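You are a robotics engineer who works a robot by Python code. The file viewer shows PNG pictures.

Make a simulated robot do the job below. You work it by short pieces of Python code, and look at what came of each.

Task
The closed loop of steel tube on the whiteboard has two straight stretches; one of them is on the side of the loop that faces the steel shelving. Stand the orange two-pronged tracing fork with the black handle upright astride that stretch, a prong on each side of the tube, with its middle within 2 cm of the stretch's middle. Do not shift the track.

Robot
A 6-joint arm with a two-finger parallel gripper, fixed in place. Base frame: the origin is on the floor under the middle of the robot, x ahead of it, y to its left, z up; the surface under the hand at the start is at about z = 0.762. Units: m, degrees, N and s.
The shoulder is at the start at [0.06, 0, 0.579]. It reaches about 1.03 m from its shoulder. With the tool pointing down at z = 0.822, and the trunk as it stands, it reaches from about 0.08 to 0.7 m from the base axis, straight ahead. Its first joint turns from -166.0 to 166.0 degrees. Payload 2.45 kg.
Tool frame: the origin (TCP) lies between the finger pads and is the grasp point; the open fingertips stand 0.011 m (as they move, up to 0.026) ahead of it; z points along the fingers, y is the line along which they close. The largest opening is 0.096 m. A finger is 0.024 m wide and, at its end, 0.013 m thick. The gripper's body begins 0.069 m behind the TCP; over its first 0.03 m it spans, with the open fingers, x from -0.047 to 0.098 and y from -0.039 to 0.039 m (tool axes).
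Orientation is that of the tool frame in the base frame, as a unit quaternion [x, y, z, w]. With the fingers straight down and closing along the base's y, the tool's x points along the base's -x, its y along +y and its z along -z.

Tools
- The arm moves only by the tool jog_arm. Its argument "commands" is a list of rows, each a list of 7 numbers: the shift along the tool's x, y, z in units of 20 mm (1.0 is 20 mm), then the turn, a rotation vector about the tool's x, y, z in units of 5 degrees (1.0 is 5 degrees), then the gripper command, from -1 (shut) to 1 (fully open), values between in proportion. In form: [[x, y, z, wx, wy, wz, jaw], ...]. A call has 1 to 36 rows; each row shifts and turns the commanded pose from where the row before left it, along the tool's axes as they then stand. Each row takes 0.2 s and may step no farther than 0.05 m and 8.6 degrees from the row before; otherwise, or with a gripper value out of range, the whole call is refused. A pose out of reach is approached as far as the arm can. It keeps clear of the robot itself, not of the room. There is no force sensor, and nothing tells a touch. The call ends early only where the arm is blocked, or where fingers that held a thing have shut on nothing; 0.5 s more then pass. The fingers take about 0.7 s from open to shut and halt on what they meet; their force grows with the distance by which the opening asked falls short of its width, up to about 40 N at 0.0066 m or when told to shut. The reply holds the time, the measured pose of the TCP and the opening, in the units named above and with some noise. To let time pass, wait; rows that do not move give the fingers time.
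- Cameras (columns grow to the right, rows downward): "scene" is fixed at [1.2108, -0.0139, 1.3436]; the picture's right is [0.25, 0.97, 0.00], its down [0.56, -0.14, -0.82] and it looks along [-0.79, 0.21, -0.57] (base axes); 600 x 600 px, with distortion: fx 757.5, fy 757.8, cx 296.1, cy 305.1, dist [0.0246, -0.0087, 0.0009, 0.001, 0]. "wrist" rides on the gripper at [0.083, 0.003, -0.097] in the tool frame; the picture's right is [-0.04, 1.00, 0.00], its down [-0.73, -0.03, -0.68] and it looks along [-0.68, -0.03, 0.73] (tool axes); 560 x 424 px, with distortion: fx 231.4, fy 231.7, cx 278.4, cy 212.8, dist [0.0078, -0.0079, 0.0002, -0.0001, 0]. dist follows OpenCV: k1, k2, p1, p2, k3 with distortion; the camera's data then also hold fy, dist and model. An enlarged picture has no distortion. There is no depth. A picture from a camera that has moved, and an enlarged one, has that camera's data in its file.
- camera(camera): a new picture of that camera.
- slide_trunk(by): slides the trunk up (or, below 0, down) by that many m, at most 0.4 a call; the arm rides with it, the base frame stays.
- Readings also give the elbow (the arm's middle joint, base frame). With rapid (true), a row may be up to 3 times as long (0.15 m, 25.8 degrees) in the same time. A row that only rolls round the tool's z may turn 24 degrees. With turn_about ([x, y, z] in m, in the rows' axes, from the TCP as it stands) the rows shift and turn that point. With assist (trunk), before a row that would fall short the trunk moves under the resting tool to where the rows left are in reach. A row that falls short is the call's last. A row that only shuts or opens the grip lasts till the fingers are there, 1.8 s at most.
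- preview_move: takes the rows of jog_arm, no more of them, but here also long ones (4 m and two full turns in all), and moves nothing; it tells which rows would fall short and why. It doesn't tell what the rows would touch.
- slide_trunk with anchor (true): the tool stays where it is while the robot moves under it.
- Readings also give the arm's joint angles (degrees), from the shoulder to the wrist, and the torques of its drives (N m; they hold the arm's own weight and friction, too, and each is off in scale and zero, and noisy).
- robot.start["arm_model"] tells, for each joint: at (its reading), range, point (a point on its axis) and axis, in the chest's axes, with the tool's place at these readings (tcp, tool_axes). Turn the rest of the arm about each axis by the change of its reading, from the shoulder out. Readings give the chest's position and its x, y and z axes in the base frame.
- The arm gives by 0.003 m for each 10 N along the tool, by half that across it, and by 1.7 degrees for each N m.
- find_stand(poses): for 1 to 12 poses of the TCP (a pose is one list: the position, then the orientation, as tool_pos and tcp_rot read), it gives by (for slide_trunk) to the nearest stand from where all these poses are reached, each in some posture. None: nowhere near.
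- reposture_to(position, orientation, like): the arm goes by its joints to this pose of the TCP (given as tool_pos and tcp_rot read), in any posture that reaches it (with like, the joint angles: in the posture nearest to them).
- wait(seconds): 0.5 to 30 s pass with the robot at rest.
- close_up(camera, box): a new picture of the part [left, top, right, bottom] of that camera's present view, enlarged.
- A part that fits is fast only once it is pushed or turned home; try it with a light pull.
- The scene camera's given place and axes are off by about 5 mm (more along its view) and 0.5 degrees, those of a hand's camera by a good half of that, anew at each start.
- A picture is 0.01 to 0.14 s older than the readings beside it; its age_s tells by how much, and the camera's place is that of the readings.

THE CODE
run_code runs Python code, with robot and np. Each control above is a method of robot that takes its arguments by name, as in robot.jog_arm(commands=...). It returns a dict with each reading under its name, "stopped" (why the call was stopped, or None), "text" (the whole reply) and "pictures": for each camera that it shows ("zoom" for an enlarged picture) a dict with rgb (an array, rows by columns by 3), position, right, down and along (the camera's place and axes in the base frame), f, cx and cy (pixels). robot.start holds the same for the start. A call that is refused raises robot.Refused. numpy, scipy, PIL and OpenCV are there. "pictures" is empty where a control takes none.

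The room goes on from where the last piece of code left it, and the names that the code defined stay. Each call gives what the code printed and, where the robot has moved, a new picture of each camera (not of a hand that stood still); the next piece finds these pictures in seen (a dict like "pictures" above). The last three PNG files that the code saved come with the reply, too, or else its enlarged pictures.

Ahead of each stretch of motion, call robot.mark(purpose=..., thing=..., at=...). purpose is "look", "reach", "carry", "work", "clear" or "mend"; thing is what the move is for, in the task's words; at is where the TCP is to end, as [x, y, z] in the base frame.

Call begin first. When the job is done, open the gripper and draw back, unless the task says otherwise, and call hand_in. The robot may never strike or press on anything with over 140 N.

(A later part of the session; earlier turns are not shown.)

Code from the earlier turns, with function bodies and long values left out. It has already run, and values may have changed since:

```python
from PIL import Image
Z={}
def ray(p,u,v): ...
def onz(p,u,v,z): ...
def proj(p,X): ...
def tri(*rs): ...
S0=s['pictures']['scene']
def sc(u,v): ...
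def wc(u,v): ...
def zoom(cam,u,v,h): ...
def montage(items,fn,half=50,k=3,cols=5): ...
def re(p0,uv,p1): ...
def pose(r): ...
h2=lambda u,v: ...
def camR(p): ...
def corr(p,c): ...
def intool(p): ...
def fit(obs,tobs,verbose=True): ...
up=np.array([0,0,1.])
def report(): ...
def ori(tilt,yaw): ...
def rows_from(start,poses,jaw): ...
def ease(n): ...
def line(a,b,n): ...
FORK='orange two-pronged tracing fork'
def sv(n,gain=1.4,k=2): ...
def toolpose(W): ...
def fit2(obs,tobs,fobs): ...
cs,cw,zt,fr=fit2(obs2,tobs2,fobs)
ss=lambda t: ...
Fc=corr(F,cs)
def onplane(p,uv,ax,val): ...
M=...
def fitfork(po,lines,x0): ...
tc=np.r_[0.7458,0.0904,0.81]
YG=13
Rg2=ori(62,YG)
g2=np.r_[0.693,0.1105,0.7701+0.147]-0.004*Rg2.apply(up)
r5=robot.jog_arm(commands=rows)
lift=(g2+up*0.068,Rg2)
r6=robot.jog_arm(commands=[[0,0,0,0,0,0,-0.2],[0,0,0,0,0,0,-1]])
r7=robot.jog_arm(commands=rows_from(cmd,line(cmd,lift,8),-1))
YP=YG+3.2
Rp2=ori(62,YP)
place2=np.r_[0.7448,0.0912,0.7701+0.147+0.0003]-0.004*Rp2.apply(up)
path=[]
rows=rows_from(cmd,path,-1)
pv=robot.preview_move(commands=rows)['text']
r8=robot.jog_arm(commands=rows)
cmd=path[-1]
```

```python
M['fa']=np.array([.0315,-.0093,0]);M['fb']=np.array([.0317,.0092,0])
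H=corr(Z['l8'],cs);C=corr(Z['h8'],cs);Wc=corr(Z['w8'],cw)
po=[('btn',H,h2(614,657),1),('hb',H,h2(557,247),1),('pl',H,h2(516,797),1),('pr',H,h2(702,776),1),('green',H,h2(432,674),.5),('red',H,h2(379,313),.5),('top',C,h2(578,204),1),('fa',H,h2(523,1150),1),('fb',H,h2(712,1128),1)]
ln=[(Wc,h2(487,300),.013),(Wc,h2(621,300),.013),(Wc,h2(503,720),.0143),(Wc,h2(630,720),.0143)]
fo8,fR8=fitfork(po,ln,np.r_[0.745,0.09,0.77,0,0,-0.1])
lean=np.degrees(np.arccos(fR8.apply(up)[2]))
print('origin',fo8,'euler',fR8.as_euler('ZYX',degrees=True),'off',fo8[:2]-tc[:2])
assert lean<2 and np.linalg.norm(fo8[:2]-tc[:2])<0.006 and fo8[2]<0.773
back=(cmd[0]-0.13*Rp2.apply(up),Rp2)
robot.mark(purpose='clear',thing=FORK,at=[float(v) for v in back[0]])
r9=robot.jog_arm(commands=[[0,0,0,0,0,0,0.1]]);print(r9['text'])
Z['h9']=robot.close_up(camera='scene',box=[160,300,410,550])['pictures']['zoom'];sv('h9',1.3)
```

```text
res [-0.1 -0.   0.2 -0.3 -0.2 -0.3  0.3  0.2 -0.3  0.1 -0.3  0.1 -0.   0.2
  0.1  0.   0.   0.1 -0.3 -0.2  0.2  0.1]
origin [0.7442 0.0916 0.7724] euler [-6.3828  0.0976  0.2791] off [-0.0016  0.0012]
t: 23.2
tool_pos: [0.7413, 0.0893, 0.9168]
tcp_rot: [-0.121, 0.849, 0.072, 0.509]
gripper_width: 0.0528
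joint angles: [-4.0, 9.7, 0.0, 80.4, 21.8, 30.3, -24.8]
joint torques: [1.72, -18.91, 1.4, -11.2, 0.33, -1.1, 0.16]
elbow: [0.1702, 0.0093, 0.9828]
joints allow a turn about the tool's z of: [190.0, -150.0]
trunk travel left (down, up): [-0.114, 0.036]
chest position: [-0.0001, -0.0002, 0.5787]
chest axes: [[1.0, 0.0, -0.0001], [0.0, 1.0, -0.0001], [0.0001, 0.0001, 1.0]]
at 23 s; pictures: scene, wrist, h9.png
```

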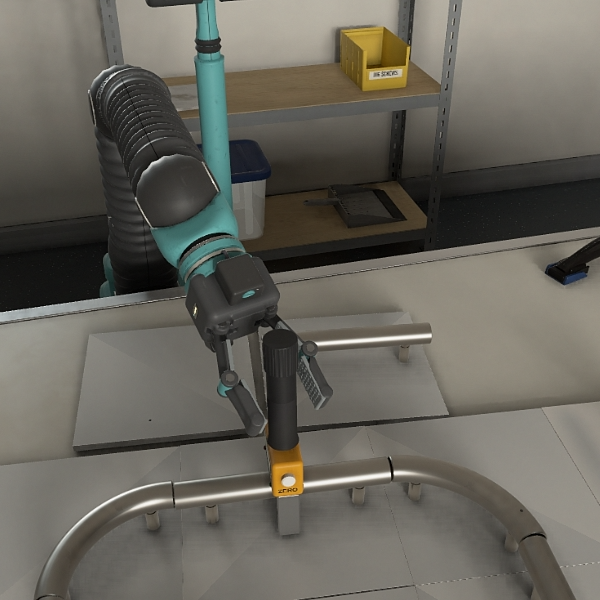

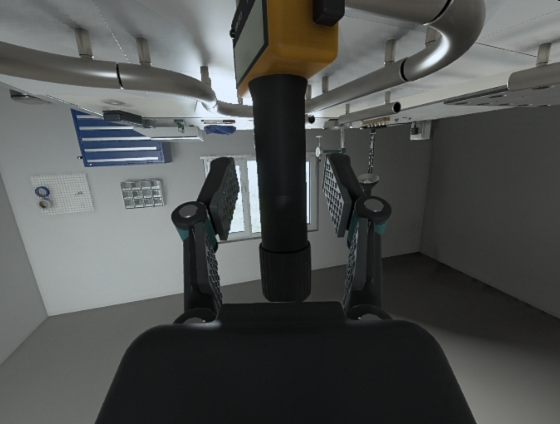

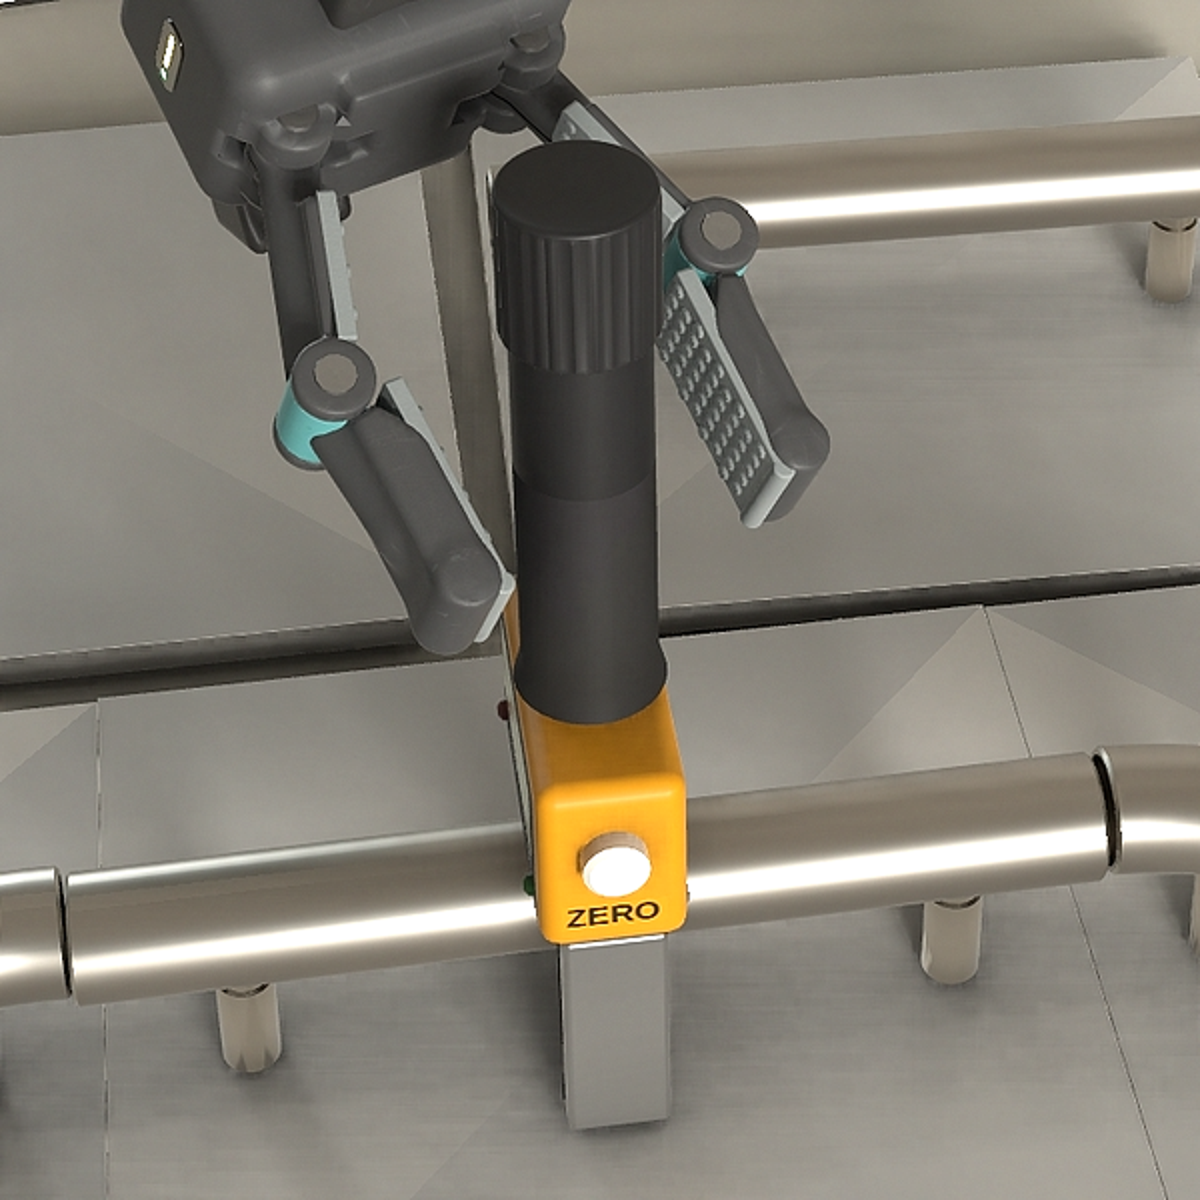

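```python
rows=rows_from(cmd,line(cmd,back,8),np.minimum(1,np.linspace(0.4,1.6,8)))
r10=robot.jog_arm(commands=rows);cmd=back;print(r10['text'])
Z['h10']=robot.close_up(camera='scene',box=[160,300,410,550])['pictures']['zoom'];sv('h10',1.3)
Z['w10']=robot.close_up(camera='wrist',box=[70,0,490,318])['pictures']['zoom'];sv('w10',1.5)
b=robot.camera(camera='scene')['pictures']['scene']['rgb'].mean(2);a=S0['rgb'].mean(2)
Image.fromarray(np.stack([a,b,b],2).astype('uint8')).resize((1200,1200),Image.BICUBIC).save('d.png')
```

```text
t: 25.3
tool_pos: [0.6303, 0.0563, 0.9805]
tcp_rot: [-0.121, 0.849, 0.075, 0.509]
gripper_width: 0.0957
joint angles: [-0.2, -4.5, 0.0, 87.5, 23.3, 38.6, -26.2]
joint torques: [1.65, -12.75, 1.55, -10.96, 0.34, -1.09, 0.14]
elbow: [0.0677, -0.0017, 0.9984]
joints allow a turn about the tool's z of: [200.0, -140.0]
trunk travel left (down, up): [-0.114, 0.036]
chest position: [-0.0001, -0.0002, 0.5788]
chest axes: [[1.0, 0.0, -0.0001], [0.0, 1.0, -0.0001], [0.0001, 0.0001, 1.0]]
at 25 s; pictures: scene, wrist, h10.png, w10.png, d.png
```

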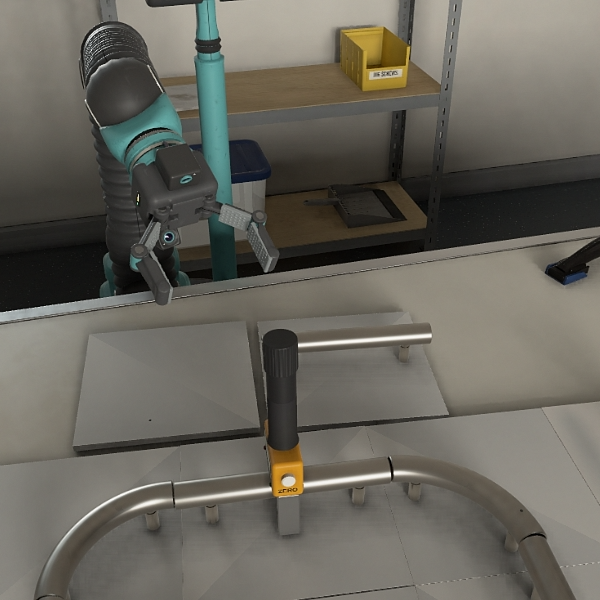

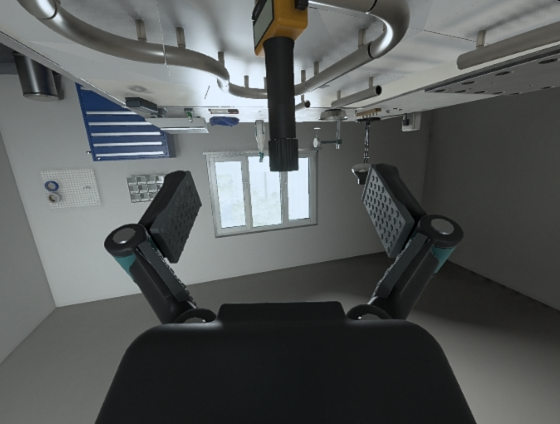

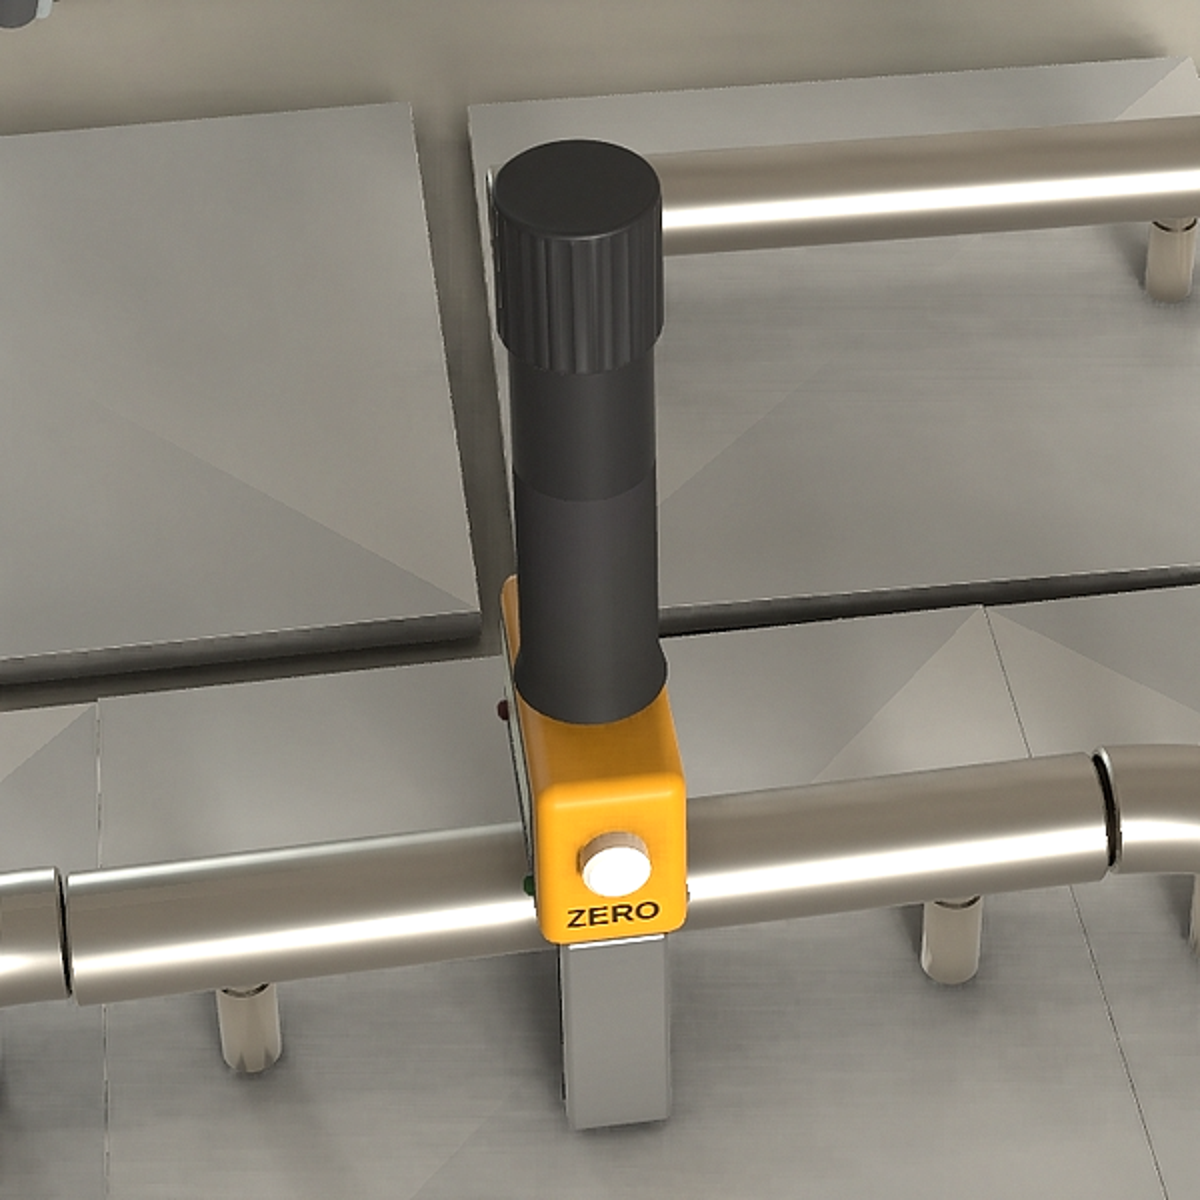

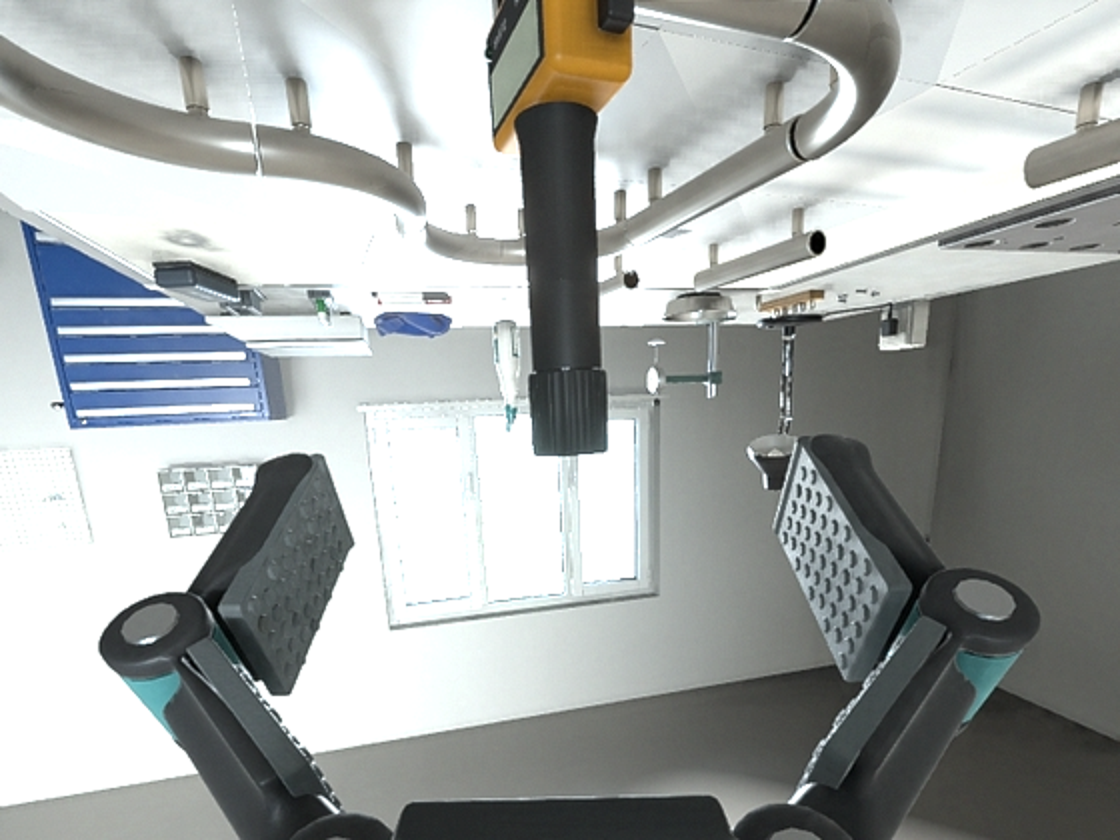

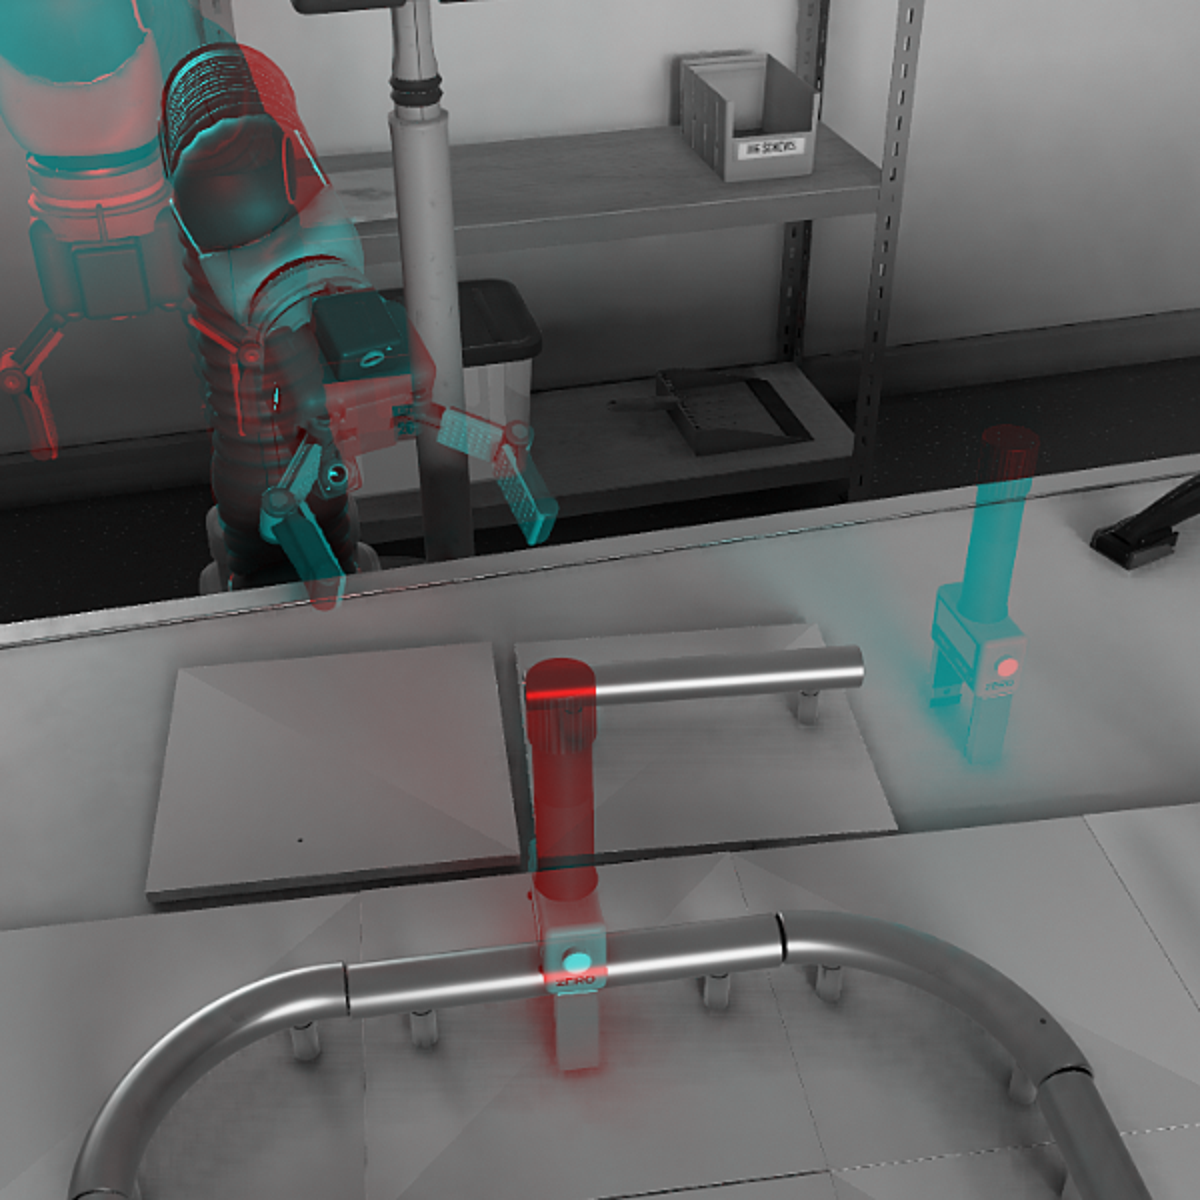

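```python
C=corr(Z['h10'],cs);Wc=corr(Z['w10'],cw)
po=[('btn',C,h2(618,874),1),('hb',C,h2(591,668),1),('pl',C,h2(570,947),1),('pr',C,h2(663,937),1),('green',C,h2(528,885),.5),('red',C,h2(502,710),.5),('top',C,h2(578,189),1),('fa',C,h2(574,1129),1),('fb',C,h2(669,1118),1)]
ln=[(Wc,h2(523,180),.013),(Wc,h2(595,180),.013),(Wc,h2(531,410),.0143),(Wc,h2(607,410),.0143)]
f_,R_=fitfork(po,ln,np.r_[0.745,0.09,0.77,0,0,-0.1])
print(f_,R_.as_euler('ZYX',degrees=True),'middle off',(f_+R_.apply([0,0,.1]))[:2]-tc[:2])
```

```text
res [ 0.1 -0.2  0.2  0.2 -0.2 -0.4  0.3  0.1 -0.2 -0.  -0.2  0.   0.   0.1
  0.   0.  -0.1  0.2 -0.5 -0.5 -0.1  0.1]
[0.7448 0.0916 0.7715] [-6.552  -1.6449  0.0891] middle off [-0.0039  0.0013]
at 25 s; pictures: none, as the robot has not moved
```

Request:
hand_in()

```text
Handed in.
```

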